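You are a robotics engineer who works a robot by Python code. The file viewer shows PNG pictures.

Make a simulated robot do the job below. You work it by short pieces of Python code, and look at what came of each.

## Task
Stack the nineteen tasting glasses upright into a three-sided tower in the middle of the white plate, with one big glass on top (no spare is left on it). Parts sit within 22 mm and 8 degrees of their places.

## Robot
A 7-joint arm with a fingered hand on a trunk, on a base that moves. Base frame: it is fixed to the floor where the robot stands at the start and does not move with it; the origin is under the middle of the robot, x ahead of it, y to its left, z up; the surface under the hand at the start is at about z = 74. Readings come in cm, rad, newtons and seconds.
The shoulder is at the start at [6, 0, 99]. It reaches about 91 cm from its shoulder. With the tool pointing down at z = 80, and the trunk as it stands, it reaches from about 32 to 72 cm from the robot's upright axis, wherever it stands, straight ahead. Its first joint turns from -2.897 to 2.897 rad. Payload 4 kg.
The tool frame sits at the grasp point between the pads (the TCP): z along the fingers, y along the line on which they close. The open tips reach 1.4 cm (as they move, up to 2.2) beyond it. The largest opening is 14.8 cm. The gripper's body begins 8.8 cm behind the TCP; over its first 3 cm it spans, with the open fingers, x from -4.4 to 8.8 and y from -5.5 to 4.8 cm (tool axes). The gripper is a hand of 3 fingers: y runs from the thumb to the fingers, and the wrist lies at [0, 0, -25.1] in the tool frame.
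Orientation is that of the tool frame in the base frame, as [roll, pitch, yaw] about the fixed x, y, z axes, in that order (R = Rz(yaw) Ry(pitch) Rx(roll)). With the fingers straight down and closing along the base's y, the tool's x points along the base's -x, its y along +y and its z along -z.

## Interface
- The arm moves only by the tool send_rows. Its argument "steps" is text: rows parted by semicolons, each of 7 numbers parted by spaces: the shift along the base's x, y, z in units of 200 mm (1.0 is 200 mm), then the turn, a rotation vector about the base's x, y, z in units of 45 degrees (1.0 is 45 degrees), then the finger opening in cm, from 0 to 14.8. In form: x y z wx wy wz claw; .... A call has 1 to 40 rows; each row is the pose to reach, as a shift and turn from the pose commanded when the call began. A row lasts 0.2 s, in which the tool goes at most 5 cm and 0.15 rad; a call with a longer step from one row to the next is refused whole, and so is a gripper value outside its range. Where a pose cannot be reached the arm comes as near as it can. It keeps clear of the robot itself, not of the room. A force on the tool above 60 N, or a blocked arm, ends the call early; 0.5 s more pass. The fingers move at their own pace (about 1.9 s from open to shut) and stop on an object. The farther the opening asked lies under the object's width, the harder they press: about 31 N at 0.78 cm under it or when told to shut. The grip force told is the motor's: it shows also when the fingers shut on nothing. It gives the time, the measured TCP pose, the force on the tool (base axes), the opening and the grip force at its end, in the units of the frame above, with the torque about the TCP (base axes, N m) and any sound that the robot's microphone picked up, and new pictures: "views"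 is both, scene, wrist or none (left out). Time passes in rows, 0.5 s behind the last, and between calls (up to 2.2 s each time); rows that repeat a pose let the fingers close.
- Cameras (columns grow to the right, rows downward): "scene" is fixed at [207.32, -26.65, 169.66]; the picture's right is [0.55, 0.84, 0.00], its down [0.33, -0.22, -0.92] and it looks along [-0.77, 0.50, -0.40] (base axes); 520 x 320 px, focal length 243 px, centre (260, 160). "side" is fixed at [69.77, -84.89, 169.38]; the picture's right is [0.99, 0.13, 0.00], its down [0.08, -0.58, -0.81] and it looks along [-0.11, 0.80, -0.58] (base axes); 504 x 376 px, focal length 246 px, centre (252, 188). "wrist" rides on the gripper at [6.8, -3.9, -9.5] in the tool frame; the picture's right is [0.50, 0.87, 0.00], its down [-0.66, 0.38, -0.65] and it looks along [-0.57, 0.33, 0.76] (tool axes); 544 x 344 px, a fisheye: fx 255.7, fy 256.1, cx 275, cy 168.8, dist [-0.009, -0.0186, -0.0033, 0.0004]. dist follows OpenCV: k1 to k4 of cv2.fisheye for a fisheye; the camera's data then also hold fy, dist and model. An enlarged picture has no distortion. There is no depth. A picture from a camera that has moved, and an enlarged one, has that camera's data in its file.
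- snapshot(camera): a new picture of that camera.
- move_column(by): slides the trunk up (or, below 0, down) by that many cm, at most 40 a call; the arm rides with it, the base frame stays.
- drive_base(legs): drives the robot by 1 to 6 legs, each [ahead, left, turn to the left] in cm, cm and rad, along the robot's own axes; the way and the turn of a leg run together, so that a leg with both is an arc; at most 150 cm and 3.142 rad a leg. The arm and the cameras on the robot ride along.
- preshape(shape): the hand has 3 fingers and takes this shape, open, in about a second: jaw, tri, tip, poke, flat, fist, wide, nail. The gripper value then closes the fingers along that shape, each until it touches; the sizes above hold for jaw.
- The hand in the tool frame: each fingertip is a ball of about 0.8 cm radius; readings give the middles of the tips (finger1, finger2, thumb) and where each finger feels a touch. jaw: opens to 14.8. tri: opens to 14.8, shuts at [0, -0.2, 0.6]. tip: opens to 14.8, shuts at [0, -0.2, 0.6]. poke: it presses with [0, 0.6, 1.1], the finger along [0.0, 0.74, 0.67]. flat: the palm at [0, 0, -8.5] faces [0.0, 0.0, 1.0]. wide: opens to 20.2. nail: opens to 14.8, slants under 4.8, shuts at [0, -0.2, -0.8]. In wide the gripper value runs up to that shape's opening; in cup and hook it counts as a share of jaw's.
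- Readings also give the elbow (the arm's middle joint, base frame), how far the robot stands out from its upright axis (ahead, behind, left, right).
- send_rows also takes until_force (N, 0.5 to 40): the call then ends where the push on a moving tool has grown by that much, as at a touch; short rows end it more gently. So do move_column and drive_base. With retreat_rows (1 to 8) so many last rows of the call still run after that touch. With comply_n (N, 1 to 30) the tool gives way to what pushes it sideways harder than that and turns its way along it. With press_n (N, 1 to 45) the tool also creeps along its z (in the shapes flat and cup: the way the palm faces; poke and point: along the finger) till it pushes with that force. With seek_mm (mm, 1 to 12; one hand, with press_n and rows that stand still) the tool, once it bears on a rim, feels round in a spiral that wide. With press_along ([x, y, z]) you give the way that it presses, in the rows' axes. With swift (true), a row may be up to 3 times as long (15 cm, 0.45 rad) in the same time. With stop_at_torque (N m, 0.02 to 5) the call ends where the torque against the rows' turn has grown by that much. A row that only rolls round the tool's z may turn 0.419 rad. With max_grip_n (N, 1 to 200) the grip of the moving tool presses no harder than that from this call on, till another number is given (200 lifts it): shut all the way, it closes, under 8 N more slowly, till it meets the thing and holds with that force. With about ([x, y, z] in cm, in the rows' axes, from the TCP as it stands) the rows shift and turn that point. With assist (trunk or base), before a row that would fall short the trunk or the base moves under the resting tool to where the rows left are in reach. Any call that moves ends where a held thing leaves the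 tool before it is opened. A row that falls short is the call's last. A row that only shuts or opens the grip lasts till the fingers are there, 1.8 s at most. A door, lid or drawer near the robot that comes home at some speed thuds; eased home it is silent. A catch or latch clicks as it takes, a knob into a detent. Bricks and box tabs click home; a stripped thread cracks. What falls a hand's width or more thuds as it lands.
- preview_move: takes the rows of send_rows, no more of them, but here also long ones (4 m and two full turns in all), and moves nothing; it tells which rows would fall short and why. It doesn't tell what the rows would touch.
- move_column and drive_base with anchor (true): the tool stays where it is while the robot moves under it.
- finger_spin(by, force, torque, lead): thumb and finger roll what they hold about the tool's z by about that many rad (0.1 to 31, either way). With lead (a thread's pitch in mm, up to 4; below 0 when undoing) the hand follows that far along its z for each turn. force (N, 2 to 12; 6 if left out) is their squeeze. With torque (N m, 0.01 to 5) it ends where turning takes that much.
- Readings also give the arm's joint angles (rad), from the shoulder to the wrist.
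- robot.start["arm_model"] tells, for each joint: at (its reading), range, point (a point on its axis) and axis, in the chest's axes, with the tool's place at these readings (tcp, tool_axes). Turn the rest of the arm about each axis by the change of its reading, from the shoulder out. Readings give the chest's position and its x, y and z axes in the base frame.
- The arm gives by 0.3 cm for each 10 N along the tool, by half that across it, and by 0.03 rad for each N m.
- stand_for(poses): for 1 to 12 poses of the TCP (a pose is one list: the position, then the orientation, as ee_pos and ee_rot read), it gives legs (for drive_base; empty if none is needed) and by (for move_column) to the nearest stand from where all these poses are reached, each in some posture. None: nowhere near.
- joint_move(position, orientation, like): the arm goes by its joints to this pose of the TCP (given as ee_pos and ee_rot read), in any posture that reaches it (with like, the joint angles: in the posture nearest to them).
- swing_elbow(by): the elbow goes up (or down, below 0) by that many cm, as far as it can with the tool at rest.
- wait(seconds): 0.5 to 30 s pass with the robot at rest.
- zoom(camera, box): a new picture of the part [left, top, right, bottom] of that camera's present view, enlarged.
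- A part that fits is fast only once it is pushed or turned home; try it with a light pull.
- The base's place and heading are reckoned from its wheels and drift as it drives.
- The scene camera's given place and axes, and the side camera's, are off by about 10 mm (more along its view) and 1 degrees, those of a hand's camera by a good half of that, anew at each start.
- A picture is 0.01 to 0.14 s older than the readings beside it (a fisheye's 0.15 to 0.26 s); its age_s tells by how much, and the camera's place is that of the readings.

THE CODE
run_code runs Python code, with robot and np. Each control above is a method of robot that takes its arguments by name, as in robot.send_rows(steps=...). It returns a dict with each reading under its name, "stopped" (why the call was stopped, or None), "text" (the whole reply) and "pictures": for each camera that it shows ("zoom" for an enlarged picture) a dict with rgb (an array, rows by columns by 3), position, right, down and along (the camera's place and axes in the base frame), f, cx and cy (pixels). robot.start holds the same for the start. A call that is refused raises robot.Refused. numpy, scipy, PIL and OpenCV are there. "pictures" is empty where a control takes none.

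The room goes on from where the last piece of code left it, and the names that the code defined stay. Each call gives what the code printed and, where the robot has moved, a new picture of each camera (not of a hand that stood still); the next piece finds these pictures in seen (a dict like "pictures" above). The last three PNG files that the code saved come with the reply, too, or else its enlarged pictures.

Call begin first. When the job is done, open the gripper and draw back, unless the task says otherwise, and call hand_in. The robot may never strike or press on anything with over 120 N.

Request:
begin()

```text
The code runs in /workdir/runs/start0.
time: 0.0
ee_pos: [39.59, 2.68, 100.12]
ee_rot: [3.141, 0.0, 3.14]
force: [-0.3, 0.0, -0.2]
wrist_torque: [0.0, 0.02, 0.01]
width: 14.8
gripper_force: 0.0
shape: jaw
fingertips: [[7.12, 4.11, 0.66], [-7.05, 4.12, 0.51], [0.01, -8.2, 0.56]]
joint angles: [-0.017, -0.051, 0.061, 1.969, 0.003, 1.223, -1.494]
elbow: [7.84, 0.1, 132.69]
trunk travel left (down, up): [-42.5, 16.5]
robot x, y, heading: [-0.31, 0.17, -0.001]
stands out: [47.8, 28.5, 32.4, 26.1]
chest position: [0.01, 0.04, 99.03]
chest axes: [[1.0, 0.0, 0.0], [0.0, 1.0, -0.0001], [0.0, 0.0001, 1.0]]
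at 0 s; pictures: scene, wrist, side
```

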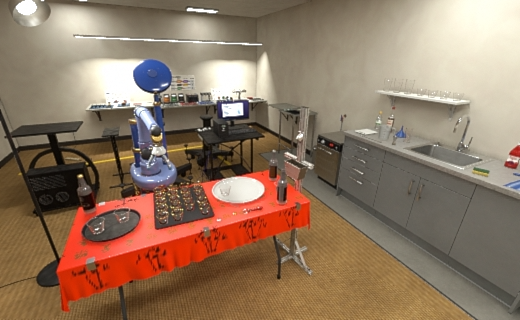

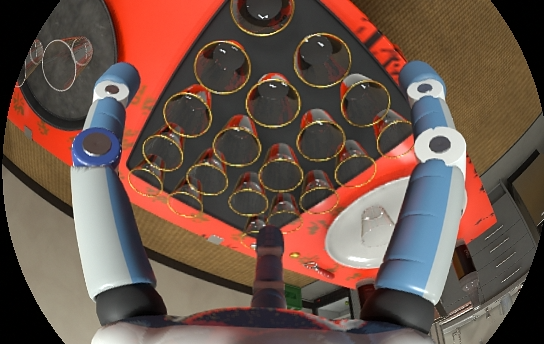

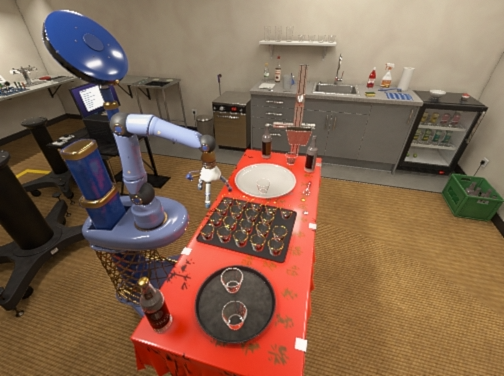

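```python
print(robot.start.keys())
print(robot.start['arm_model'])
from PIL import Image
def save(p,name):
    Image.fromarray(p['rgb']).save(name)
r=robot.zoom(camera='scene',box=[65,140,325,270]); save(r['pictures']['zoom'],'a.png'); print(r['text'])
r=robot.zoom(camera='side',box=[180,140,340,260]); save(r['pictures']['zoom'],'b.png')
r=robot.zoom(camera='side',box=[170,240,310,360]); save(r['pictures']['zoom'],'c.png')
for k,v in r['pictures']['zoom'].items():
    print(k, v if k!='rgb' else v.shape)
```

```text
dict_keys(['stopped', 'text', 'time', 'ee_pos', 'ee_rot', 'force', 'wrist_torque', 'width', 'gripper_force', 'shape', 'fingertips', 'joint angles', 'elbow', 'trunk travel left (down, up)', 'robot x, y, heading', 'stands out', 'chest position', 'chest axes', 'pictures', 'arm_model'])
{'at': [-0.01676, -0.05009, 0.06126, 1.96873, 0.00314, 1.22278, -1.494], 'range': [[-2.86234, 2.86234], [-1.46608, 2.05949], [-2.56563, 2.56563], [0.03491, 2.56563], [-2.86234, 2.86234], [-2.00713, 2.00713], [-3.00197, 3.00197]], 'point': [[6.0, -0.01, -16.17], [6.0, -0.01, 0.02], [5.49, -0.02, 10.11], [7.95, 0.25, 33.82], [18.89, 1.1, 33.72], [39.5, 2.69, 26.23], [39.5, 2.69, 19.23]], 'axis': [[0.0, 0.0001, -1.0], [-0.0168, 0.9999, 0.0001], [-0.05, -0.0009, 0.9987], [-0.0778, 0.997, -0.003], [0.9373, 0.0722, -0.341], [-0.0768, 0.997, 0.0], [0.0, 0.0, -1.0]], 'slides': [False, False, False, False, False, False, False], 'tcp': [39.5, 2.69, 1.16], 'tool_axes': [[-1.0, -0.0001, 0.0], [-0.0001, 1.0, 0.0], [0.0, 0.0, -1.0]]}
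2.00 times; it has an f, cx and cy of its own
position [ 69.77 -84.89 169.38]
right [0.9909 0.1344 0.    ]
down [ 0.0785 -0.5791 -0.8114]
along [-0.109   0.8041 -0.5844]
f 770.7
cx 289.6
cy -162.9
age_s 0.03
rgb (376, 504, 3)
at 0 s; pictures: a.png, b.png, c.png
```

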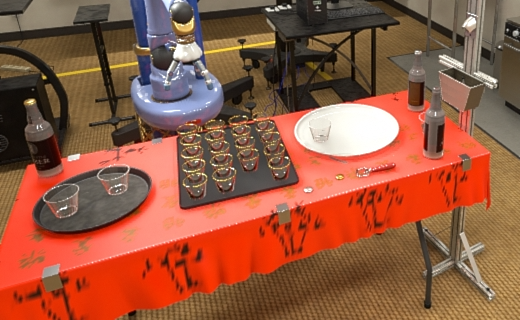

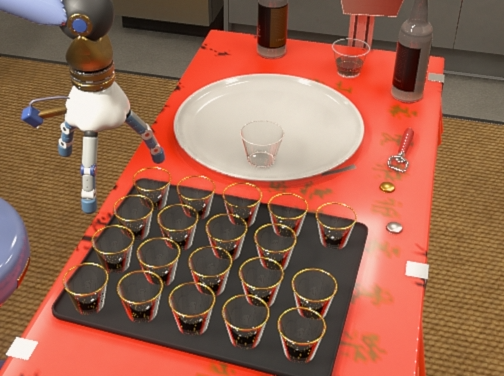

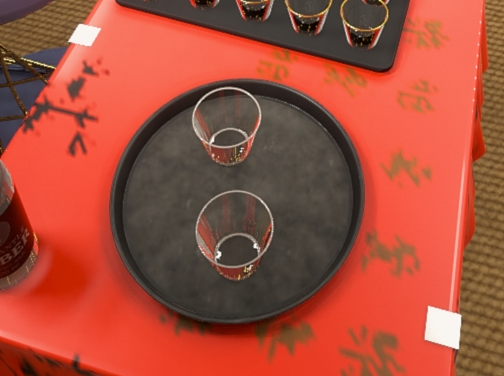

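```python
r=robot.zoom(camera='side',box=[225,145,325,210]); save(r['pictures']['zoom'],'a.png')
r=robot.zoom(camera='scene',box=[200,150,300,215]); save(r['pictures']['zoom'],'b.png')
r=robot.zoom(camera='wrist',box=[120,0,420,250]); save(r['pictures']['zoom'],'c.png')
for k,v in r['pictures']['zoom'].items():
    print(k, v if k!='rgb' else v.shape)
for c in robot.start['pictures']:
    print(c,{k:(v if k!='rgb' else v.shape) for k,v in robot.start['pictures'][c].items()})
```

```text
position [ 32.83  -1.12 109.64]
right [-5.004e-01  8.658e-01  6.000e-04]
down [0.6548 0.3781 0.6544]
along [ 0.5664  0.3277 -0.7561]
f 323.3
cx 284.9
cy 364.9
age_s 0.199
rgb (544, 544, 3)
scene {'position': array([207.32, -26.65, 169.66]), 'right': array([0.5478, 0.8366, 0.    ]), 'down': array([ 0.3344, -0.2189, -0.9167]), 'along': array([-0.7669,  0.5021, -0.3996]), 'f': 242.6, 'cx': 260.0, 'cy': 160.0, 'age_s': 0.024, 'rgb': (320, 520, 3)}
wrist {'position': array([ 32.83,  -1.12, 109.64]), 'right': array([-5.004e-01,  8.658e-01,  6.000e-04]), 'down': array([0.6548, 0.3781, 0.6544]), 'along': array([ 0.5664,  0.3277, -0.7561]), 'f': 255.7, 'cx': 275.0, 'cy': 168.8, 'fy': 256.1, 'dist': array([-0.009 , -0.0186, -0.0033,  0.0004]), 'model': 'fisheye', 'age_s': 0.199, 'rgb': (344, 544, 3)}
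side {'position': array([ 69.77, -84.89, 169.38]), 'right': array([0.9909, 0.1344, 0.    ]), 'down': array([ 0.0785, -0.5791, -0.8114]), 'along': array([-0.109 ,  0.8041, -0.5844]), 'f': 246.0, 'cx': 252.0, 'cy': 188.0, 'age_s': 0.03, 'rgb': (376, 504, 3)}
at 0 s; pictures: a.png, b.png, c.png
```

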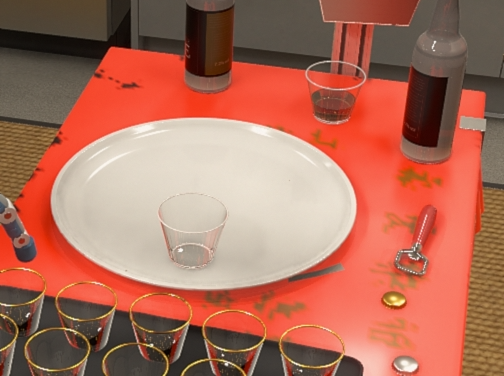

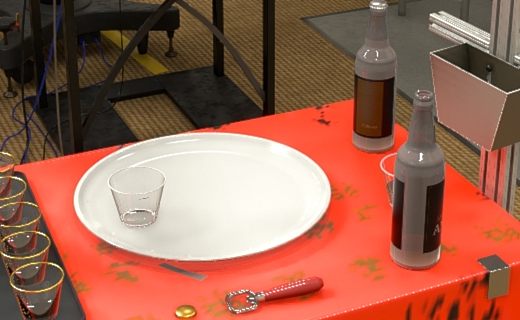

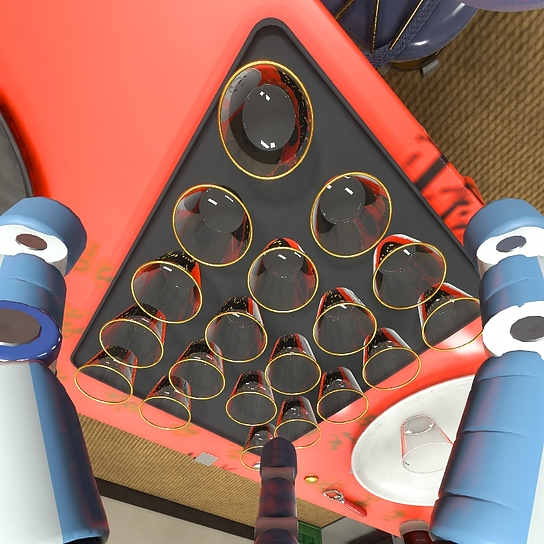

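```python
import cv2, pickle, os
from scipy.spatial.transform import Rotation as Rot
from scipy.optimize import least_squares
np.set_printoptions(precision=2,suppress=True,linewidth=160)
def camR(p):
    R=np.array([p['right'],p['down'],p['along']],float)
    u,s,vt=np.linalg.svd(R); return u@vt
def proj(p,X):
    X=np.atleast_2d(X); c=(X-p['position'])@camR(p).T
    if p.get('model')=='fisheye':
        r=np.hypot(c[:,0],c[:,1]); th=np.arctan2(r,c[:,2]); k=p['dist']
        td=th*(1+k[0]*th**2+k[1]*th**4+k[2]*th**6+k[3]*th**8)
        return np.c_[p['cx']+p['f']*td*c[:,0]/r, p['cy']+p['fy']*td*c[:,1]/r]
    return np.c_[p['cx']+p['f']*c[:,0]/c[:,2], p['cy']+p['f']*c[:,1]/c[:,2]]
def ray(p,uv):
    uv=np.atleast_2d(np.array(uv,float))
    x=(uv[:,0]-p['cx'])/p['f']; y=(uv[:,1]-p['cy'])/p.get('fy',p['f'])
    if p.get('model')=='fisheye':
        td=np.hypot(x,y); th=td.copy(); k=p['dist']
        for i in range(20): th=td/(1+k[0]*th**2+k[1]*th**4+k[2]*th**6+k[3]*th**8)
        d=np.c_[np.sin(th)*x/td,np.sin(th)*y/td,np.cos(th)]
    else:
        d=np.c_[x,y,np.ones(len(x))]; d/=np.linalg.norm(d,axis=1)[:,None]
    return d@camR(p)
def onz(p,uv,z):
    d=ray(p,uv); t=(z-p['position'][2])/d[:,2]
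    return p['position']+d*t[:,None]
def tri(obs):
    A=np.zeros((3,3));b=np.zeros(3)
    for p,uv in obs:
        d=ray(p,uv)[0]; M=np.eye(3)-np.outer(d,d); A+=M; b+=M@p['position']
    return np.linalg.solve(A,b)
zs=robot.zoom(camera='side',box=[225,145,325,210])['pictures']['zoom']
zc=robot.zoom(camera='scene',box=[200,150,300,215])['pictures']['zoom']
zw=robot.zoom(camera='wrist',box=[120,0,420,250])['pictures']['zoom']
print('glass rim',tri([(zs,(193,212)),(zc,(137,182))]), 'base',tri([(zs,(192,257)),(zc,(139,218))]))
print('cap',tri([(zs,(394,300)),(zc,(185,312))]))
print('plate',onz(zs,[(51,202),(357,202),(205,117),(205,290)],76))
print('plate',onz(zc,[(74,200),(331,192),(200,133),(200,260)],76))
print('glass',onz(zs,[(159,212),(228,212)],82))
for z in (79,80,81,82):
    print(z,onz(zw,[(219,120),(313,120),(265,61),(267,180)],z).tolist())
```

```text
glass rim [60.49 39.27 81.11] base [60.53 39.16 74.57]
cap [85.56 34.01 74.4 ]
plate [[39.78 50.94 76.  ]
 [80.64 56.48 76.  ]
 [58.3  76.42 76.  ]
 [62.07 34.55 76.  ]]
plate [[56.02 29.64 76.  ]
 [75.46 63.7  76.  ]
 [47.13 56.18 76.  ]
 [80.87 37.91 76.  ]]
glass [[55.47 41.83 82.  ]
 [63.99 42.98 82.  ]]
79 [[37.048087348093716, -4.425915717957947, 79.0], [33.48757289796138, 1.7352675515679632, 79.0], [32.42007030546988, -2.927301045531731, 79.0], [38.78190043270832, 0.6046344969903892, 79.0]]
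80 [[36.91042131192877, -4.318020296353576, 80.0], [33.4661116415005, 1.6420799682922467, 80.0], [32.43344921194932, -2.8683160244634633, 80.0], [38.58764780761992, 0.5483474703262119, 80.0]]
81 [[36.772755275763835, -4.210124874749204, 81.0], [33.444650385039616, 1.5488923850165297, 81.0], [32.44682811842876, -2.8093310033951955, 81.0], [38.393395182531535, 0.49206044366203483, 81.0]]
82 [[36.6350892395989, -4.102229453144833, 82.0], [33.423189128578734, 1.4557048017408127, 82.0], [32.46020702490821, -2.7503459823269276, 82.0], [38.19914255744314, 0.43577341699785754, 82.0]]
at 0 s; pictures: 008_zoom.png, 009_zoom.png, 010_zoom.png
```

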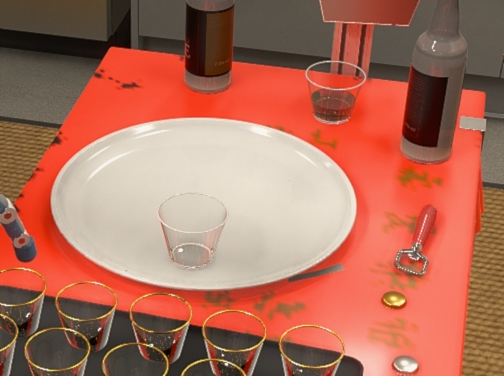

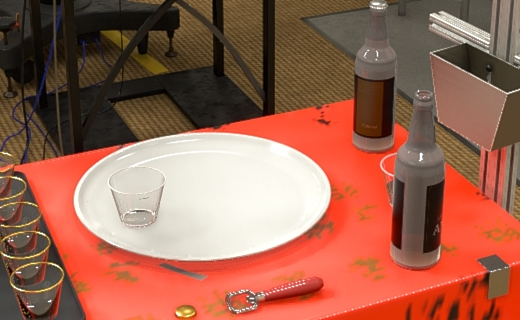

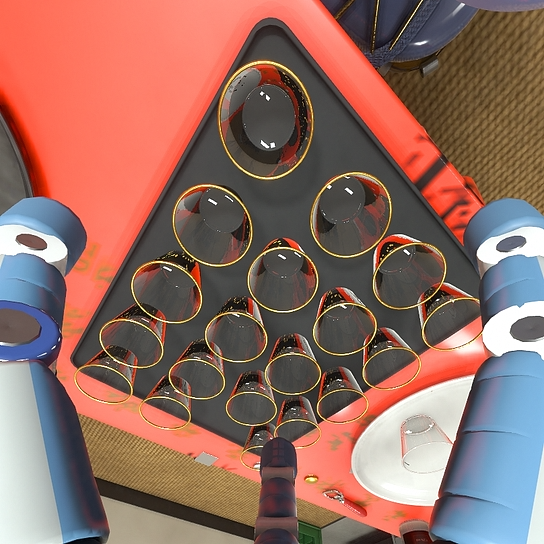

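```python
r=robot.zoom(camera='side',box=[60,130,300,330]); save(r['pictures']['zoom'],'a.png')
z1=r['pictures']['zoom']
r=robot.zoom(camera='scene',box=[100,50,230,210]); save(r['pictures']['zoom'],'b.png')
r=robot.zoom(camera='side',box=[180,180,300,275]); save(r['pictures']['zoom'],'c.png')
RD=np.diag([-1.,1,-1])
def Rz(a): return Rot.from_euler('z',a).as_matrix()
def Rof(r): return Rot.from_euler('xyz',r['ee_rot']).as_matrix()
S={'last':robot.start,'P':np.array(robot.start['ee_pos'],float),'R':Rof(robot.start),'w':14.8}
print(robot.start['ee_pos'],robot.start['ee_rot'],robot.start['joint angles'])
side=robot.start['pictures']['side']
print(onz(side,[(247,150),(131,337),(320,158),(304,370)],74))
```

```text
[39.59, 2.68, 100.12] [3.141, 0.0, 3.14] [-0.017, -0.051, 0.061, 1.969, 0.003, 1.223, -1.494]
[[ 40.41 100.19  74.  ]
 [ 21.11 -50.56  74.  ]
 [100.28  94.27  74.  ]
 [ 82.53 -52.36  74.  ]]
at 0 s; pictures: a.png, b.png, c.png
```

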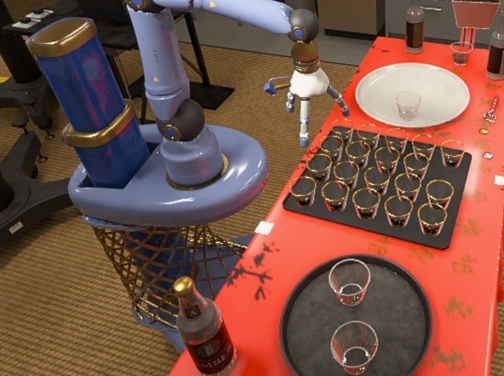

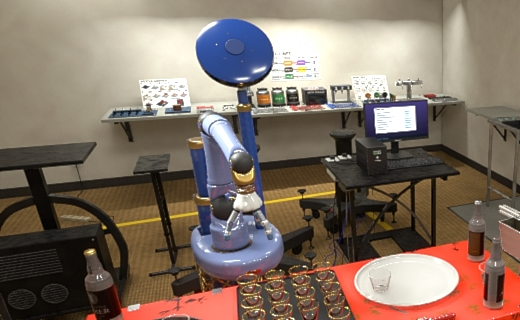

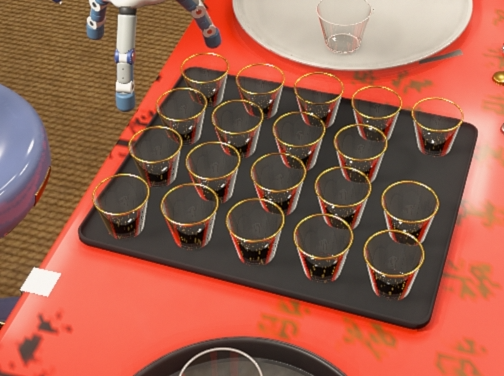

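```python
LOG=[]
def upd(r):
    S['last']=r; return r
def rows_to(wps,step=4.0,astep=0.13):
    # wps: list of (P,R,w[,step])
    P0,R0=S['P'],S['R']; Pc,Rc,wc=P0.copy(),R0.copy(),S['w']; out=[]
    for wp in wps:
        P,R,w=wp[:3]; st=wp[3] if len(wp)>3 else step
        P=Pc if P is None else np.array(P,float); R=Rc if R is None else R; w=wc if w is None else w
        rv=Rot.from_matrix(R@Rc.T).as_rotvec()
        n=int(max(1,np.ceil(np.linalg.norm(P-Pc)/st-1e-6),np.ceil(np.linalg.norm(rv)/astep)))
        for i in range(1,n+1):
            t=i/n
            out.append((Pc+(P-Pc)*t, Rot.from_rotvec(rv*t).as_matrix()@Rc, w))
        Pc,Rc,wc=P,R,w
    return out
def fmt(rows):
    P0,R0=S['P'],S['R']; s=[]
    for P,R,w in rows:
        v=np.r_[(P-P0)/20, Rot.from_matrix(R@R0.T).as_rotvec()/(np.pi/4), w]
        s.append(' '.join('%.5f'%x for x in v))
    return '; '.join(s)
def sync(r=None):
    r=r or S['last']; S['P']=np.array(r['ee_pos'],float); S['R']=Rof(r)
def send(rows,**kw):
    r=None
    while rows:
        n=min(40,len(rows))
        # keep each call's turn under pi
        for i in range(n):
            if np.linalg.norm(Rot.from_matrix(rows[i][1]@S['R'].T).as_rotvec())>2.8: n=i; break
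        ch,rows=rows[:n],rows[n:]
        r=upd(robot.send_rows(steps=fmt(ch),**kw)); LOG.append(r['text'])
        S['w']=ch[-1][2]
        if r['stopped']:
            print('STOPPED:',r['stopped']); sync(r); break
        S['P'],S['R']=ch[-1][0].copy(),ch[-1][1].copy()
    return r
def go(P=None,R=None,w=None,step=4.0,astep=0.13,hold=0,**kw):
    rows=rows_to([(P,R,w)],step,astep); rows+= [rows[-1]]*hold
    return send(rows,**kw)
def Rd(deg): return Rz(np.radians(deg))@RD
def err(r=None):
    r=r or S['last']
    return np.array(r['ee_pos'])-S['P'], np.degrees(Rot.from_matrix(Rof(r)@S['R'].T).as_rotvec())
def wz(box):
    p=robot.zoom(camera='wrist',box=[int(round(b)) for b in box])['pictures']['zoom']
    p['ee']=np.array(S['last']['ee_pos'],float); p['eR']=Rof(S['last']); return p
def wsnap():
    p=robot.snapshot(camera='wrist')['pictures']['wrist']
    p['ee']=np.array(S['last']['ee_pos'],float); p['eR']=Rof(S['last']); return p
r=go([45,8,98],Rd(0),hold=1); print(r['text']); print(err())
r=upd(robot.wait(seconds=0.5)); print(r['text']); print(err())
p=wz([150,20,400,270]); save(p,'a.png'); print({k:v for k,v in p.items() if k!='rgb'})
p=wz([225,60,325,160]); save(p,'b.png'); print({k:v for k,v in p.items() if k!='rgb'})
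```

```text
time: 0.9
ee_pos: [44.99, 7.91, 98.01]
ee_rot: [-3.14, -0.004, 3.141]
force: [-0.1, 0.1, 0.1]
wrist_torque: [0.0, -0.03, 0.0]
width: 14.8
gripper_force: 0.1
shape: jaw
fingertips: [[7.12, 4.11, 0.66], [-7.05, 4.12, 0.51], [0.01, -8.2, 0.56]]
joint angles: [-0.089, 0.148, 0.126, 1.805, -0.021, 1.194, -1.347]
elbow: [14.27, 1.16, 131.71]
joints allow a turn about the tool's z of: [4.363, -1.571]
trunk travel left (down, up): [-42.5, 16.5]
robot x, y, heading: [-0.31, 0.17, -0.001]
stands out: [53.3, 28.5, 32.4, 26.1]
chest position: [0.0, 0.03, 99.03]
chest axes: [[1.0, 0.0, 0.0001], [0.0, 1.0, 0.0], [-0.0001, 0.0, 1.0]]
(array([-0.01, -0.09,  0.01]), array([-0.09,  0.23, -0.03]))
time: 1.4
ee_pos: [44.99, 7.9, 98.01]
ee_rot: [3.142, 0.0, 3.141]
force: [-0.7, 0.5, -0.5]
mean force: [0.17, 0.2, -0.13]
wrist_torque: [0.01, -0.02, 0.01]
width: 14.8
gripper_force: 0.0
shape: jaw
fingertips: [[7.12, 4.11, 0.66], [-7.05, 4.12, 0.51], [0.01, -8.2, 0.56]]
joint angles: [-0.087, 0.145, 0.126, 1.81, -0.019, 1.189, -1.351]
elbow: [14.36, 1.29, 131.95]
trunk travel left (down, up): [-42.5, 16.5]
robot x, y, heading: [-0.31, 0.17, -0.001]
stands out: [53.3, 28.5, 32.4, 26.1]
chest position: [0.01, 0.04, 99.03]
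chest axes: [[1.0, 0.0, -0.0001], [0.0, 1.0, -0.0001], [0.0001, 0.0001, 1.0]]
(array([-0.01, -0.1 ,  0.01]), array([-0.02,  0.  , -0.03]))
{'position': array([ 38.23,   4.18, 107.52]), 'right': array([-0.5 ,  0.87, -0.  ]), 'down': array([0.66, 0.38, 0.65]), 'along': array([ 0.57,  0.33, -0.76]), 'f': 436.5, 'cx': 271.8, 'cy': 332.8, 'age_s': 0.212, 'ee': array([44.99,  7.9 , 98.01]), 'eR': array([[-1.,  0., -0.],
       [ 0.,  1., -0.],
       [ 0., -0., -1.]])}
{'position': array([ 38.23,   4.18, 107.52]), 'right': array([-0.5 ,  0.87, -0.  ]), 'down': array([0.66, 0.38, 0.65]), 'along': array([ 0.57,  0.33, -0.76]), 'f': 1277.9, 'cx': 271.8, 'cy': 587.9, 'age_s': 0.212, 'ee': array([44.99,  7.9 , 98.01]), 'eR': array([[-1.,  0., -0.],
       [ 0.,  1., -0.],
       [ 0., -0., -1.]])}
at 1 s; pictures: scene, wrist, side, a.png, b.png
```

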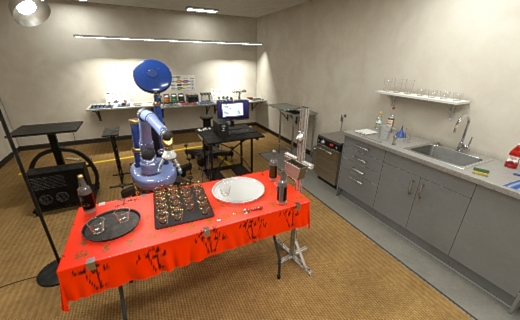

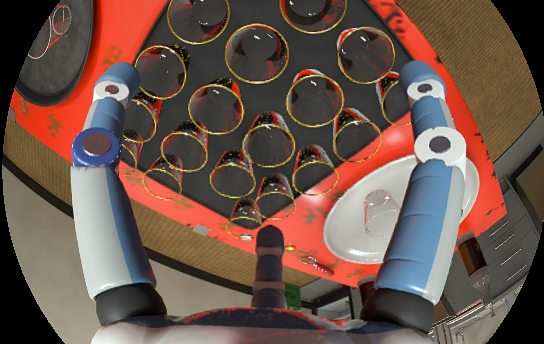

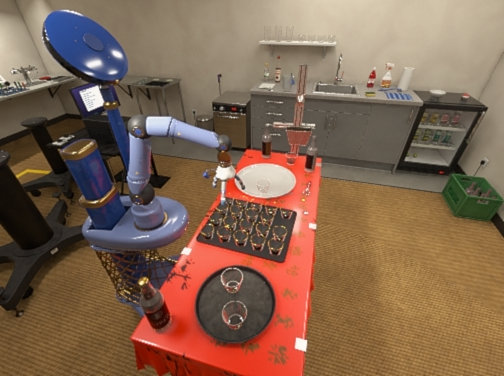

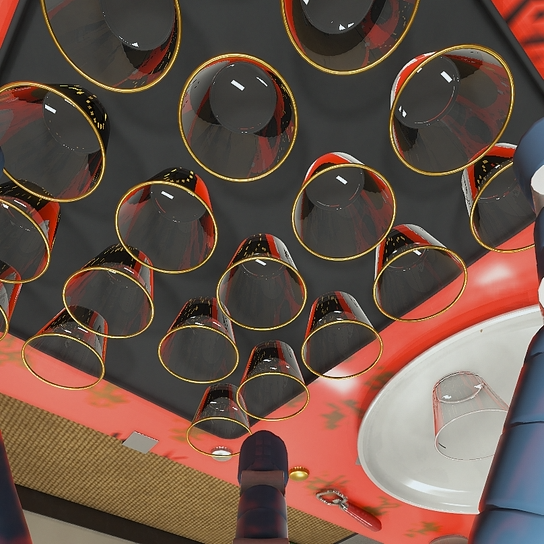

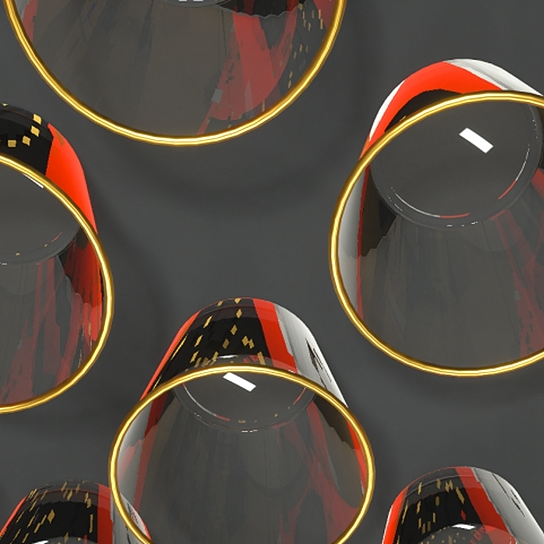

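```python
sync()
CAL=[]
def settle(t=0.5): return upd(robot.wait(seconds=t))
poses=[([45,8,98],0),([52,6,96],0),([55,14,96],-50),([53,16,97],-100),([50,14,96],-150),([48,10,96],-195),([45,4,95],-110),([44,12,94],-60),([50,4,96],50)]
for P,a in poses:
    if abs(a-S.get('a',0))>150: go(None,Rd((a+S['a'])/2))
    r=go(P,Rd(a)); S['a']=a
    if r['stopped']: break
    r=settle(0.6)
    print(P,a,err(),r['joint angles'])
    CAL.append(wz([150,0,400,250]))
pickle.dump(CAL,open('cal.pkl','wb'))
def mosaic(ims,n=3,s=1.0):
    h=max(i.shape[0] for i in ims); w=max(i.shape[1] for i in ims)
    m=np.zeros((h*((len(ims)+n-1)//n),w*n,3),np.uint8)
    for k,i in enumerate(ims): m[k//n*h:k//n*h+i.shape[0],k%n*w:k%n*w+i.shape[1]]=i
    return cv2.resize(m,None,fx=s,fy=s,interpolation=cv2.INTER_AREA) if s!=1 else m
def sv(im,name): Image.fromarray(im).save(name)
sv(mosaic([p['rgb'] for p in CAL],3,0.8),'a.png')
```

```text
[45, 8, 98] 0 (array([ 0.04,  0.11, -0.03]), array([-0.02,  0.  , -0.03])) [-0.091, 0.145, 0.127, 1.81, -0.019, 1.189, -1.347]
[52, 6, 96] 0 (array([ 0.07,  0.16, -0.14]), array([ 0.03, -0.06,  0.09])) [-0.052, 0.354, 0.105, 1.588, -0.038, 1.201, -1.407]
[55, 14, 96] -50 (array([ 0.01,  0.19, -0.09]), array([-0.05,  0.15,  0.18])) [-0.286, 0.492, -0.01, 1.377, 0.005, 1.278, -0.426]
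[53, 16, 97] -100 (array([-0.1 ,  0.17, -0.03]), array([ 0.07,  0.08, -0.13])) [-0.442, 0.44, -0.157, 1.426, 0.072, 1.281, 0.456]
[50, 14, 96] -150 (array([ 0.02,  0.07, -0.01]), array([-0.09,  0.08,  0.25])) [-0.553, 0.356, -0.309, 1.6, 0.112, 1.206, 1.265]
[48, 10, 96] -195 (array([ 0.04,  0.  , -0.02]), array([0.21, 0.  , 0.33])) [-0.607, 0.279, -0.452, 1.724, 0.136, 1.168, 1.944]
[45, 4, 95] -110 (array([-0.16,  0.17, -0.04]), array([ 0.08, -0.12,  0.36])) [-0.377, 0.155, -0.3, 1.902, 0.052, 1.087, 0.4]
[44, 12, 94] -60 (array([0.15, 0.15, 0.  ]), array([-0.1 ,  0.18,  0.09])) [-0.424, 0.187, -0.127, 1.887, 0.026, 1.072, -0.239]
[50, 4, 96] 50 (array([-0.19,  0.18,  0.09]), array([-0.22, -0.08, -0.  ])) [-0.11, 0.279, -0.019, 1.691, 0.0, 1.169, -2.351]
at 23 s; pictures: scene, wrist, side, a.png
```

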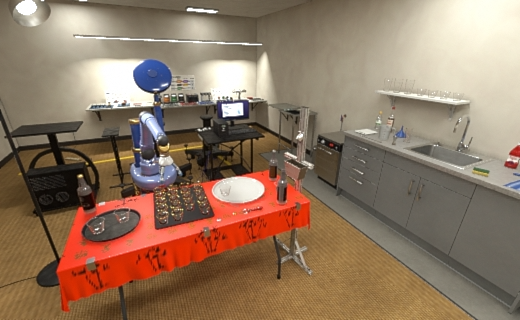

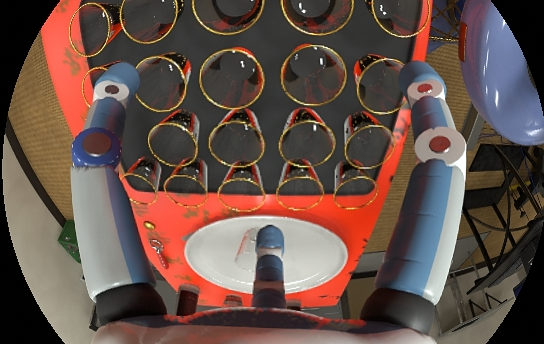

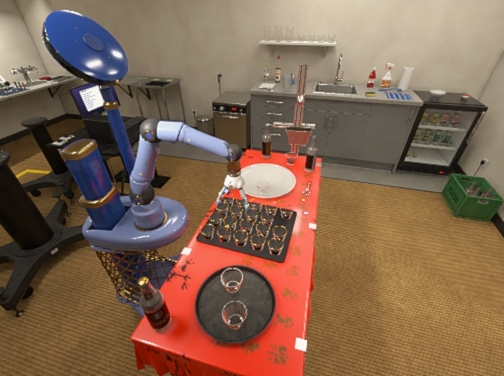

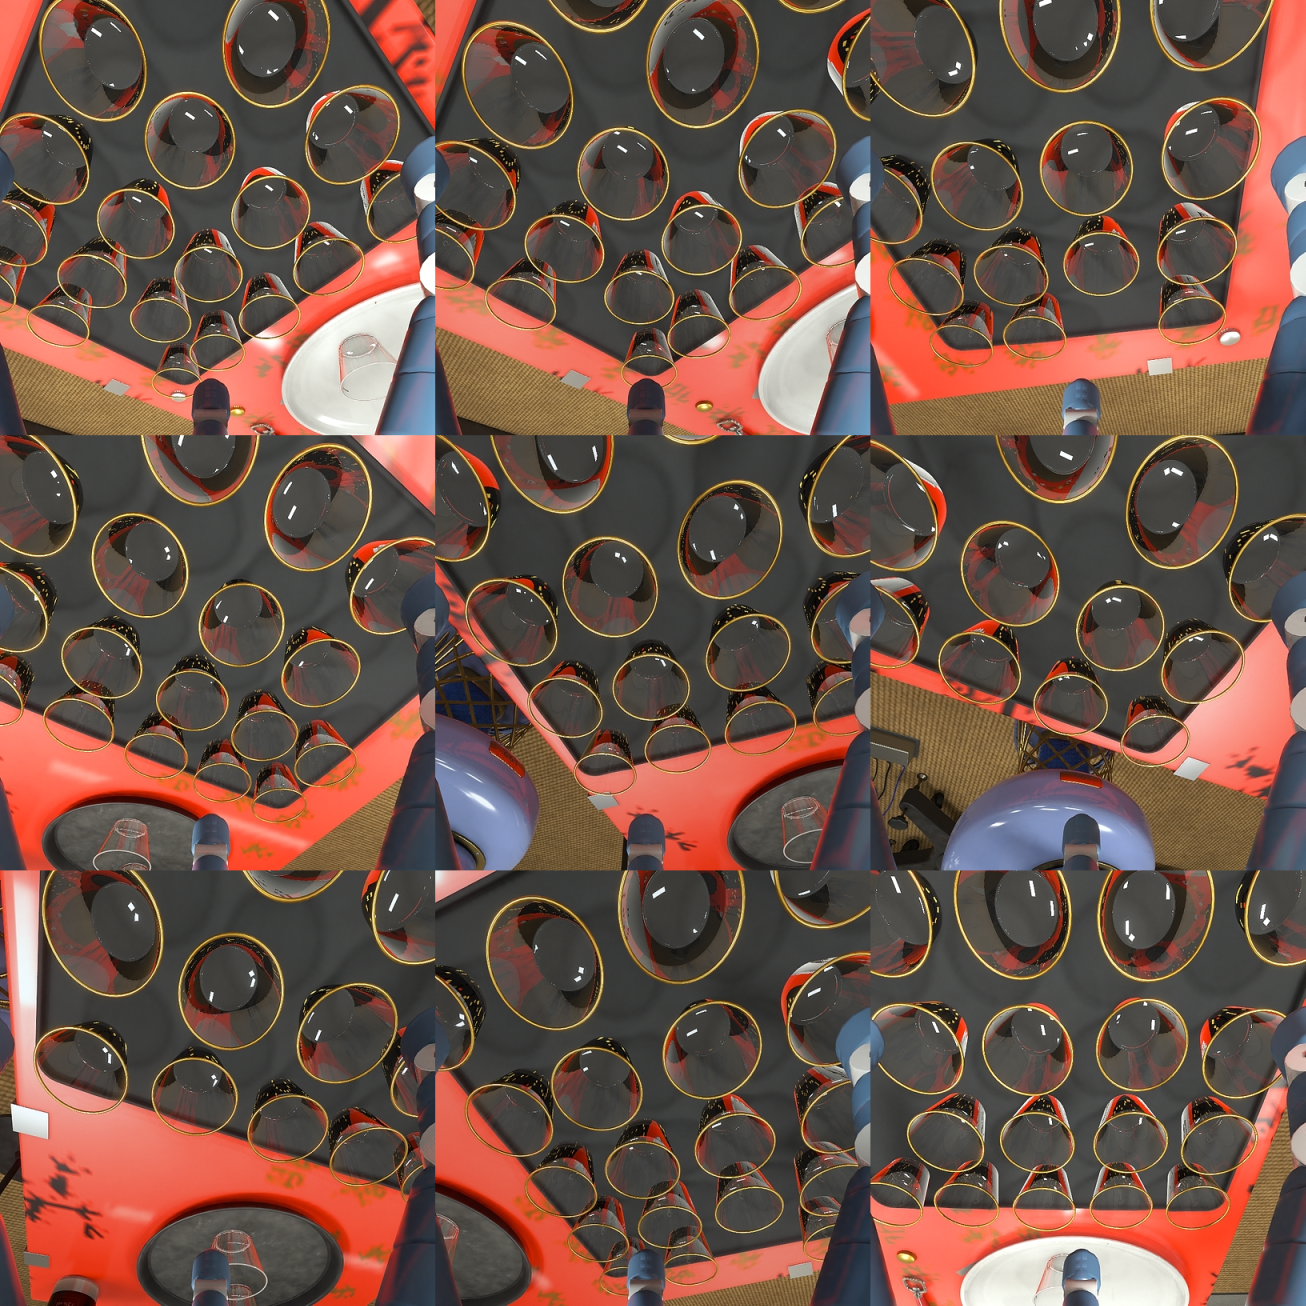

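```python
from scipy import ndimage as ndi
def gold(im):
    f=im.astype(np.float32); R,G,B=f[...,0],f[...,1],f[...,2]
    g=np.clip(G-B,0,None)*np.clip((G/(R+1)-0.5)/0.15,0,1)
    return g
def topview(p,z,x0,x1,y0,y1,res=0.1,img=None):
    xs=np.arange(x0,x1,res); ys=np.arange(y0,y1,res)
    X,Y=np.meshgrid(xs,ys,indexing='ij')
    W=np.c_[X.ravel(),Y.ravel(),np.full(X.size,z)]
    uv=proj(p,W); c=(W-p['position'])@camR(p)[2]; uv[c<=0.1]=-10
    uv=uv.astype(np.float32).reshape(*X.shape,2)
    return cv2.remap(p['rgb'] if img is None else img,uv[...,0],uv[...,1],cv2.INTER_LINEAR)
def hough(p,z,box,R=3.4,res=0.1):
    g=gold(p['rgb']); g=np.clip(g-cv2.morphologyEx(g,cv2.MORPH_OPEN,np.ones((9,9))),0,60)
    t=topview(p,z,*box,res=res,img=g)
    n=int(R/res)+5; yy,xx=np.mgrid[-n:n+1,-n:n+1]; k=np.exp(-((np.hypot(xx,yy)*res-R)/0.15)**2).astype(np.float32); k/=k.sum()
    return cv2.filter2D(t,-1,k,borderType=cv2.BORDER_CONSTANT)
box=(28,80,-15,37)
for z in (79,80,80.5,81,82):
    for R in (3.2,3.4,3.6):
        H=sum(hough(p,z,box,R) for p in CAL); print(z,R,H.max(), [round(float(hough(p,z,box,R).max()),1) for p in CAL[:4]])
sv(mosaic([topview(p,80,*box)[::-1,::-1] for p in CAL],3,0.8),'a.png')
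```

```text
79 3.2 131.59499 [22.8, 19.2, 21.3, 20.3]
79 3.4 154.56833 [35.5, 31.3, 30.0, 33.1]
79 3.6 158.18877 [40.2, 38.7, 39.2, 38.9]
80 3.2 139.6878 [26.5, 24.0, 25.2, 24.7]
80 3.4 169.44412 [43.0, 41.8, 42.2, 42.1]
80 3.6 134.1822 [25.8, 22.3, 22.6, 23.2]
80.5 3.2 118.80238 [32.7, 30.2, 29.0, 31.0]
80.5 3.4 125.35442 [40.2, 37.8, 38.2, 38.3]
80.5 3.6 108.52665 [22.5, 19.4, 19.9, 20.6]
81 3.2 102.430885 [38.8, 37.4, 36.8, 37.2]
81 3.4 99.710754 [33.7, 29.1, 27.7, 28.3]
81 3.6 91.99235 [20.2, 18.3, 17.9, 19.0]
82 3.2 86.06794 [40.6, 36.1, 36.7, 36.8]
82 3.4 74.71962 [22.3, 18.9, 19.1, 20.1]
82 3.6 74.226166 [18.4, 17.0, 15.1, 15.9]
at 23 s; pictures: a.png
```

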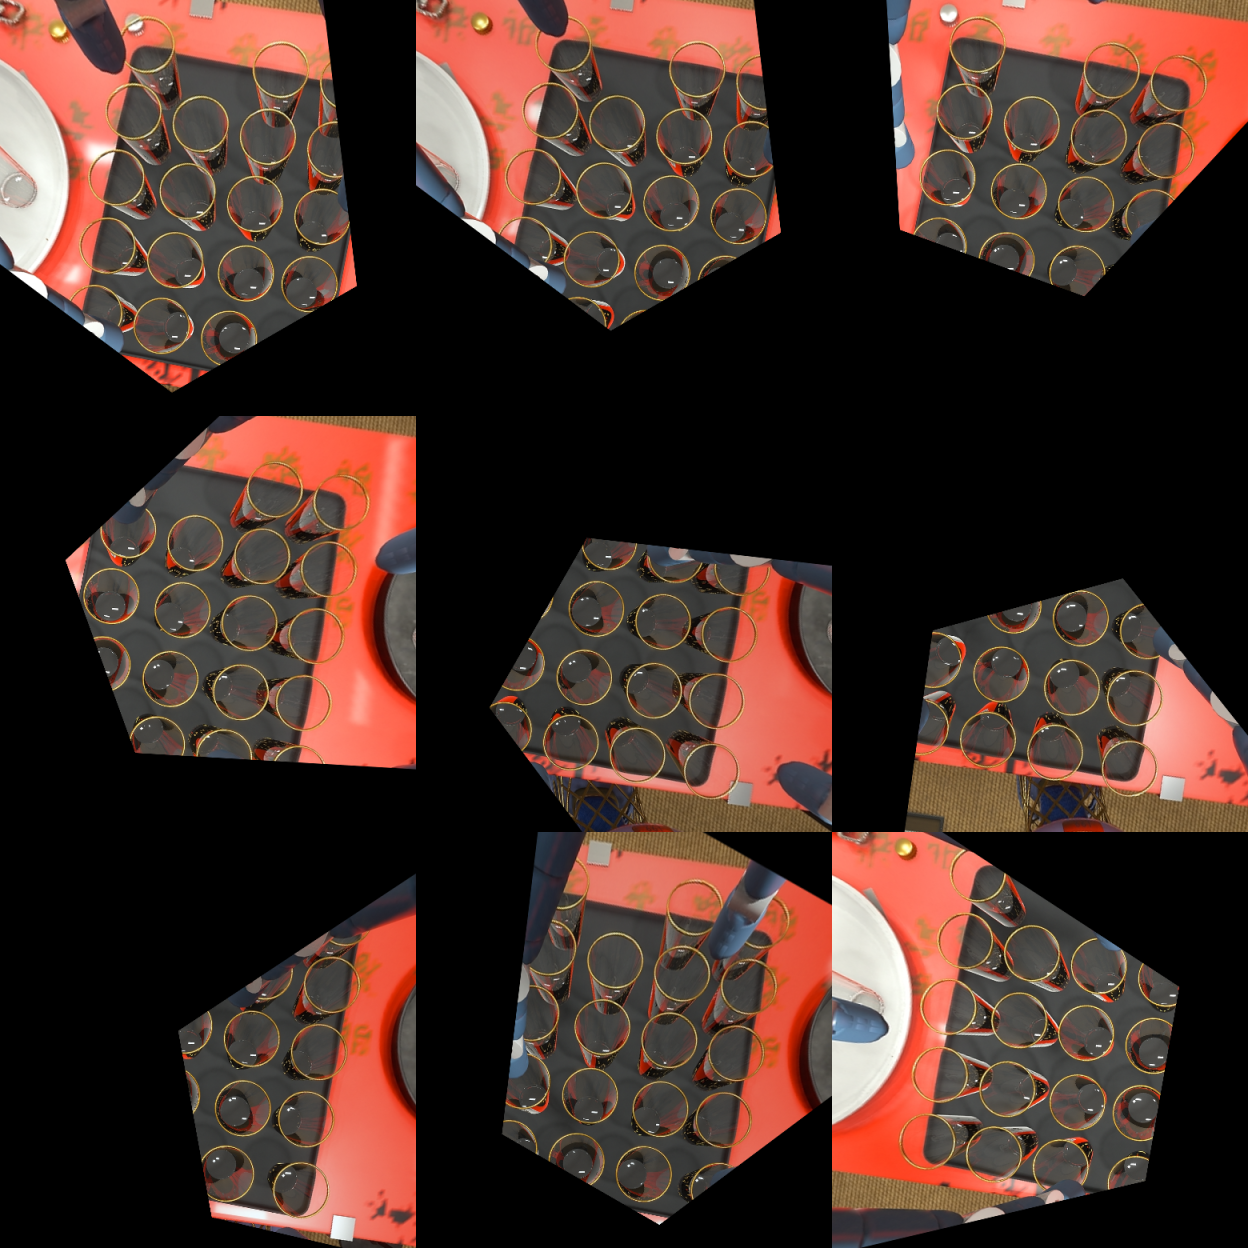

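```python
def peaks(H,box,res=0.1,thr=20,sep=40):
    mx=ndi.maximum_filter(H,size=sep); ii,jj=np.nonzero((H==mx)&(H>thr))
    o=np.argsort(-H[ii,jj]); return np.c_[box[0]+ii[o]*res,box[2]+jj[o]*res,H[ii[o],jj[o]]]
H=sum(hough(p,79.7,box,3.45) for p in CAL)
pk=peaks(H,box,thr=40,sep=80); print(len(pk)); print(pk)
G0=pk[:19,:2]
def circ(c,R,n=72):
    a=np.arange(n)*2*np.pi/n
    return np.c_[c[0]+R*np.cos(a),c[1]+R*np.sin(a),np.full(n,c[2])]
def rimpts(p,c,R,sr=0.5,n=90,thr=25,gimg=None):
    # find ridge points near the projected circle
    if gimg is None:
        if 'g' not in p:
            g=cv2.GaussianBlur(gold(p['rgb']),(0,0),0.8); p['g']=g
        g=p['g']
    else: g=gimg
    a=np.arange(n)*2*np.pi/n; ds=np.linspace(-sr,sr,int(2*sr/0.02)+1)
    W=np.stack([c[0]+(R+ds[None])*np.cos(a)[:,None],c[1]+(R+ds[None])*np.sin(a)[:,None],np.full((n,len(ds)),c[2])],-1)
    if ((W[:,0]-p['position'])@camR(p)[2]).min()<1: return np.zeros((0,2))
    uv=proj(p,W.reshape(-1,3)).reshape(n,len(ds),2)
    h,w=g.shape; out=[]
    for i in range(n):
        u=uv[i]
        if u[:,0].min()<1 or u[:,1].min()<1 or u[:,0].max()>w-2 or u[:,1].max()>h-2: continue
        v=ndi.map_coordinates(g,[u[:,1],u[:,0]],order=1)
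        k=v.argmax(); base=max(v[:k+1].min(),v[k:].min())
        if v[k]-base<thr: continue
        lv=base+0.45*(v[k]-base); m=np.clip(v-lv,0,None)
        near=np.abs(ds-ds[k])<0.25; m=m*near
        idx=np.nonzero(m>0)[0]; kk=(idx[0]+idx[-1])/2*0.5+0.5*(m*np.arange(len(ds))).sum()/m.sum()
        out.append([np.interp(kk,np.arange(len(ds)),u[:,0]),np.interp(kk,np.arange(len(ds)),u[:,1])])
    return np.array(out).reshape(-1,2)
def corr(p,x):
    # x: shift of camera (tool axes, cm) and turn (tool axes, rad)
    q=dict(p); eR=p['eR']; raw=p.get('raw',p)
    q['raw']={k:raw[k] for k in ('position','right','down','along')}
    q['position']=raw['position']+eR@x[:3]
    D=Rot.from_rotvec(eR@x[3:6]).as_matrix()
    for k in ('right','down','along'): q[k]=D@raw[k]
    return q
xc=np.zeros(6); G=G0.copy(); zr=79.7; Rr=3.45
for it,sr in enumerate((0.7,0.4,0.3)):
    obs=[]
    for k,p in enumerate(CAL):
        rimpts(p,[0,0,80],3)
        q=corr(p,xc)
        for j in range(19):
            u=rimpts(q,[*G[j],zr],Rr,sr)
            if len(u)>25: obs.append((k,j,u))
    def res(v,per=False):
        x=v[:6]; z,R=v[6:8]; g=v[8:46].reshape(19,2); qs=[corr(p,x) for p in CAL]; o=[]
        for k,j,u in obs:
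            W=onz(qs[k],u,z); d=np.linalg.norm(W-qs[k]['position'],axis=1)
            o.append((np.linalg.norm(W[:,:2]-g[j],axis=1)-R)*(30/d)**2)
        return o if per else np.concatenate(o)
    s=least_squares(res,np.r_[xc,zr,Rr,G.ravel()],loss='soft_l1',f_scale=0.04,x_scale='jac')
    xc=s.x[:6]; zr,Rr=s.x[6:8]; G=s.x[8:].reshape(19,2)
    print(len(obs),xc[:3],np.degrees(xc[3:]),zr,Rr,np.median(abs(s.fun)),s.fun.std())
print(G)
```

```text
23
[[ 54.6    5.1  181.71]
 [ 56.2   13.6  175.74]
 [ 64.7   11.9  165.03]
 [ 47.5   15.2  163.43]
 [ 45.8    6.2  161.44]
 [ 63.     3.5  156.85]
 [ 58.    22.6  150.52]
 [ 66.3   20.4  149.94]
 [ 53.    -3.4  137.8 ]
 [ 71.5    1.8  125.83]
 [ 74.8   18.8  119.05]
 [ 49.4   23.7  118.46]
 [ 61.4   -5.   118.04]
 [ 44.    -1.4  107.81]
 [ 39.3   16.9  105.96]
 [ 37.6    8.4   97.18]
 [ 50.8   10.7   88.88]
 [ 52.6   19.3   75.69]
 [ 61.4   17.8   71.43]
 [ 69.9   -6.7   64.34]
 [ 35.1   -0.8   64.24]
 [ 40.2    3.5   64.  ]
 [ 44.4   21.1   57.26]]
132 [ 0.21  0.3  -2.86] [-0.05 -0.16 -0.01] 82.40572778988718 3.476201965464409 0.03849232233053031 0.1262876173870246
117 [0.18 0.31 4.8 ] [-0.02 -0.17 -0.31] 74.73262615328953 3.479052332939471 0.03479139778157311 0.06866522427832605
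113 [0.16 0.32 6.14] [ 0.04 -0.18 -0.49] 73.41223122560964 3.475411237021529 0.029059765887314536 0.05632769780344198
[[   54.62     5.47]
 [   56.16    14.03]
 [   64.7     12.46]
 [   47.4     15.51]
 [   45.79     6.52]
 [   63.16     3.92]
 [   57.85    23.09]
 [   66.27    21.02]
 [   53.05    -3.1 ]
 [   71.78     2.31]
 [   74.9     19.36]
 [   49.19    24.14]
 [   61.62    -4.68]
 [   44.48    -1.55]
 [   39.06    17.16]
 [   37.48     8.58]
 [41037.4  67635.97]
 [46146.88 24555.44]
 [15124.34 33991.82]]
at 23 s; pictures: none, as the robot has not moved
```

```python
def Rt(yaw,tx,ty): return Rot.from_rotvec(np.radians([tx,ty,0])).as_matrix()@Rd(yaw)
poses=[([50,8,96],Rt(0,0,-25)),([48,12,96],Rt(-60,25,0)),([52,10,96],Rt(-60,-25,0)),([46,10,97],Rt(-40,0,25)),([52,12,97],Rt(-120,20,-20)),([50,12,96],Rt(-120,-22,10)),([54,10,90],Rt(-60,0,0))]
for P,R in poses:
    r=go(P,R)
    if r['stopped']: break
    r=settle(0.6)
    print(P,err(),r['joint angles'])
    CAL.append(wz([150,0,400,250]))
G=np.array([(36,0.1),(44.5,-1.5),(53,-3.1),(61.6,-4.7),(70.2,-6.3),(37.5,8.6),(45.8,6.5),(54.6,5.5),(63.2,3.9),(71.8,2.3),(39.1,17.2),(47.4,15.5),(56.2,14.0),(64.7,12.5),(40.7,25.7),(49.2,24.1),(57.9,23.1),(66.3,21.0),(74.9,19.4)])
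xc=np.array([0.16,0.32,0,0,np.radians(-0.17),0]); zr=79.55; Rr=3.475
for it,sr in enumerate((0.7,0.4,0.3)):
    obs=[]
    for k,p in enumerate(CAL):
        rimpts(p,[0,0,80],3)
        q=corr(p,xc)
        for j in range(19):
            u=rimpts(q,[*G[j],zr],Rr,sr)
            if len(u)>35: obs.append((k,j,u))
    s=least_squares(res,np.r_[xc,zr,Rr,G.ravel()],loss='soft_l1',f_scale=0.04,x_scale='jac')
    xc=s.x[:6]; zr,Rr=s.x[6:8]; G=s.x[8:].reshape(19,2)
    print(len(obs),xc[:3],np.degrees(xc[3:]),zr,Rr,np.median(abs(s.fun)),s.fun.std())
print(G)
per=res(s.x,True)
for k in range(len(CAL)): print(k,np.round(np.median(np.abs(np.concatenate([o for o,b in zip(per,obs) if b[0]==k]))),3),end='; ')
```

```text
[50, 8, 96] (array([-0.13,  0.24, -0.04]), array([-0.02, -0.1 ,  0.02])) [-0.278, 0.035, -0.037, 2.086, -0.178, 0.602, -1.206]
[48, 12, 96] (array([-0.14,  0.06, -0.21]), array([ 0.01, -0.09,  0.25])) [-0.119, 0.246, -0.098, 1.819, 0.515, 1.122, -0.74]
[52, 10, 96] (array([-0.17,  0.15, -0.06]), array([0.04, 0.12, 0.08])) [-0.583, 0.496, -0.229, 1.454, -0.302, 1.379, -0.068]
[46, 10, 97] (array([-0.15,  0.11,  0.05]), array([-0.12, -0.02,  0.16])) [-0.248, 0.513, -0.075, 1.381, 0.11, 1.679, -0.712]
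[52, 12, 97] (array([-0.18,  0.11,  0.01]), array([-0.08,  0.03,  0.01])) [-0.288, 0.126, -0.206, 1.967, 0.517, 0.726, 0.279]
[50, 12, 96] (array([-0.01,  0.15,  0.08]), array([ 0.1 , -0.01,  0.1 ])) [-0.583, 0.567, -0.253, 1.335, -0.162, 1.553, 0.897]
[54, 10, 90] (array([-0.12, -0.01,  0.1 ]), array([-0.15,  0.15,  0.15])) [-0.227, 0.482, -0.024, 1.578, 0.012, 1.086, -0.325]
205 [ 0.17  0.26 -0.63] [-0.19 -0.19 -0.07] 80.219515445801 3.476474044251334 0.04139359712875 0.07044136935498439
200 [ 0.17  0.27 -0.63] [-0.17 -0.19 -0.09] 80.23027415613703 3.4760183682107564 0.04032364375181093 0.06884635808017432
189 [ 0.15  0.29 -0.63] [-0.13 -0.19 -0.1 ] 80.25202244253587 3.4728490687440594 0.036106647144853087 0.060950582859198806
[[ -2474.51 -26417.6 ]
 [    44.42     -1.51]
 [    52.96     -3.12]
 [    61.51     -4.77]
 [    70.05     -6.38]
 [    37.5       8.64]
 [    45.79      6.54]
 [    54.58      5.42]
 [    63.13      3.81]
 [    71.7       2.18]
 [    39.13     17.19]
 [    47.45     15.51]
 [    56.19     13.97]
 [    64.73     12.35]
 [    40.75     25.74]
 [    49.3      24.12]
 [    57.96     23.02]
 [    66.41     20.9 ]
 [    75.03     19.24]]
0 0.035; 1 0.015; 2 0.088; 3 0.039; 4 0.057; 5 0.033; 6 0.062; 7 0.058; 8 0.028; 9 0.04; 10 0.023; 11 0.075; 12 0.095; 13 0.043; 14 0.019; 15 0.021;
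at 42 s; pictures: scene, wrist, side, 061_zoom.png, 064_zoom.png, 067_zoom.png
```

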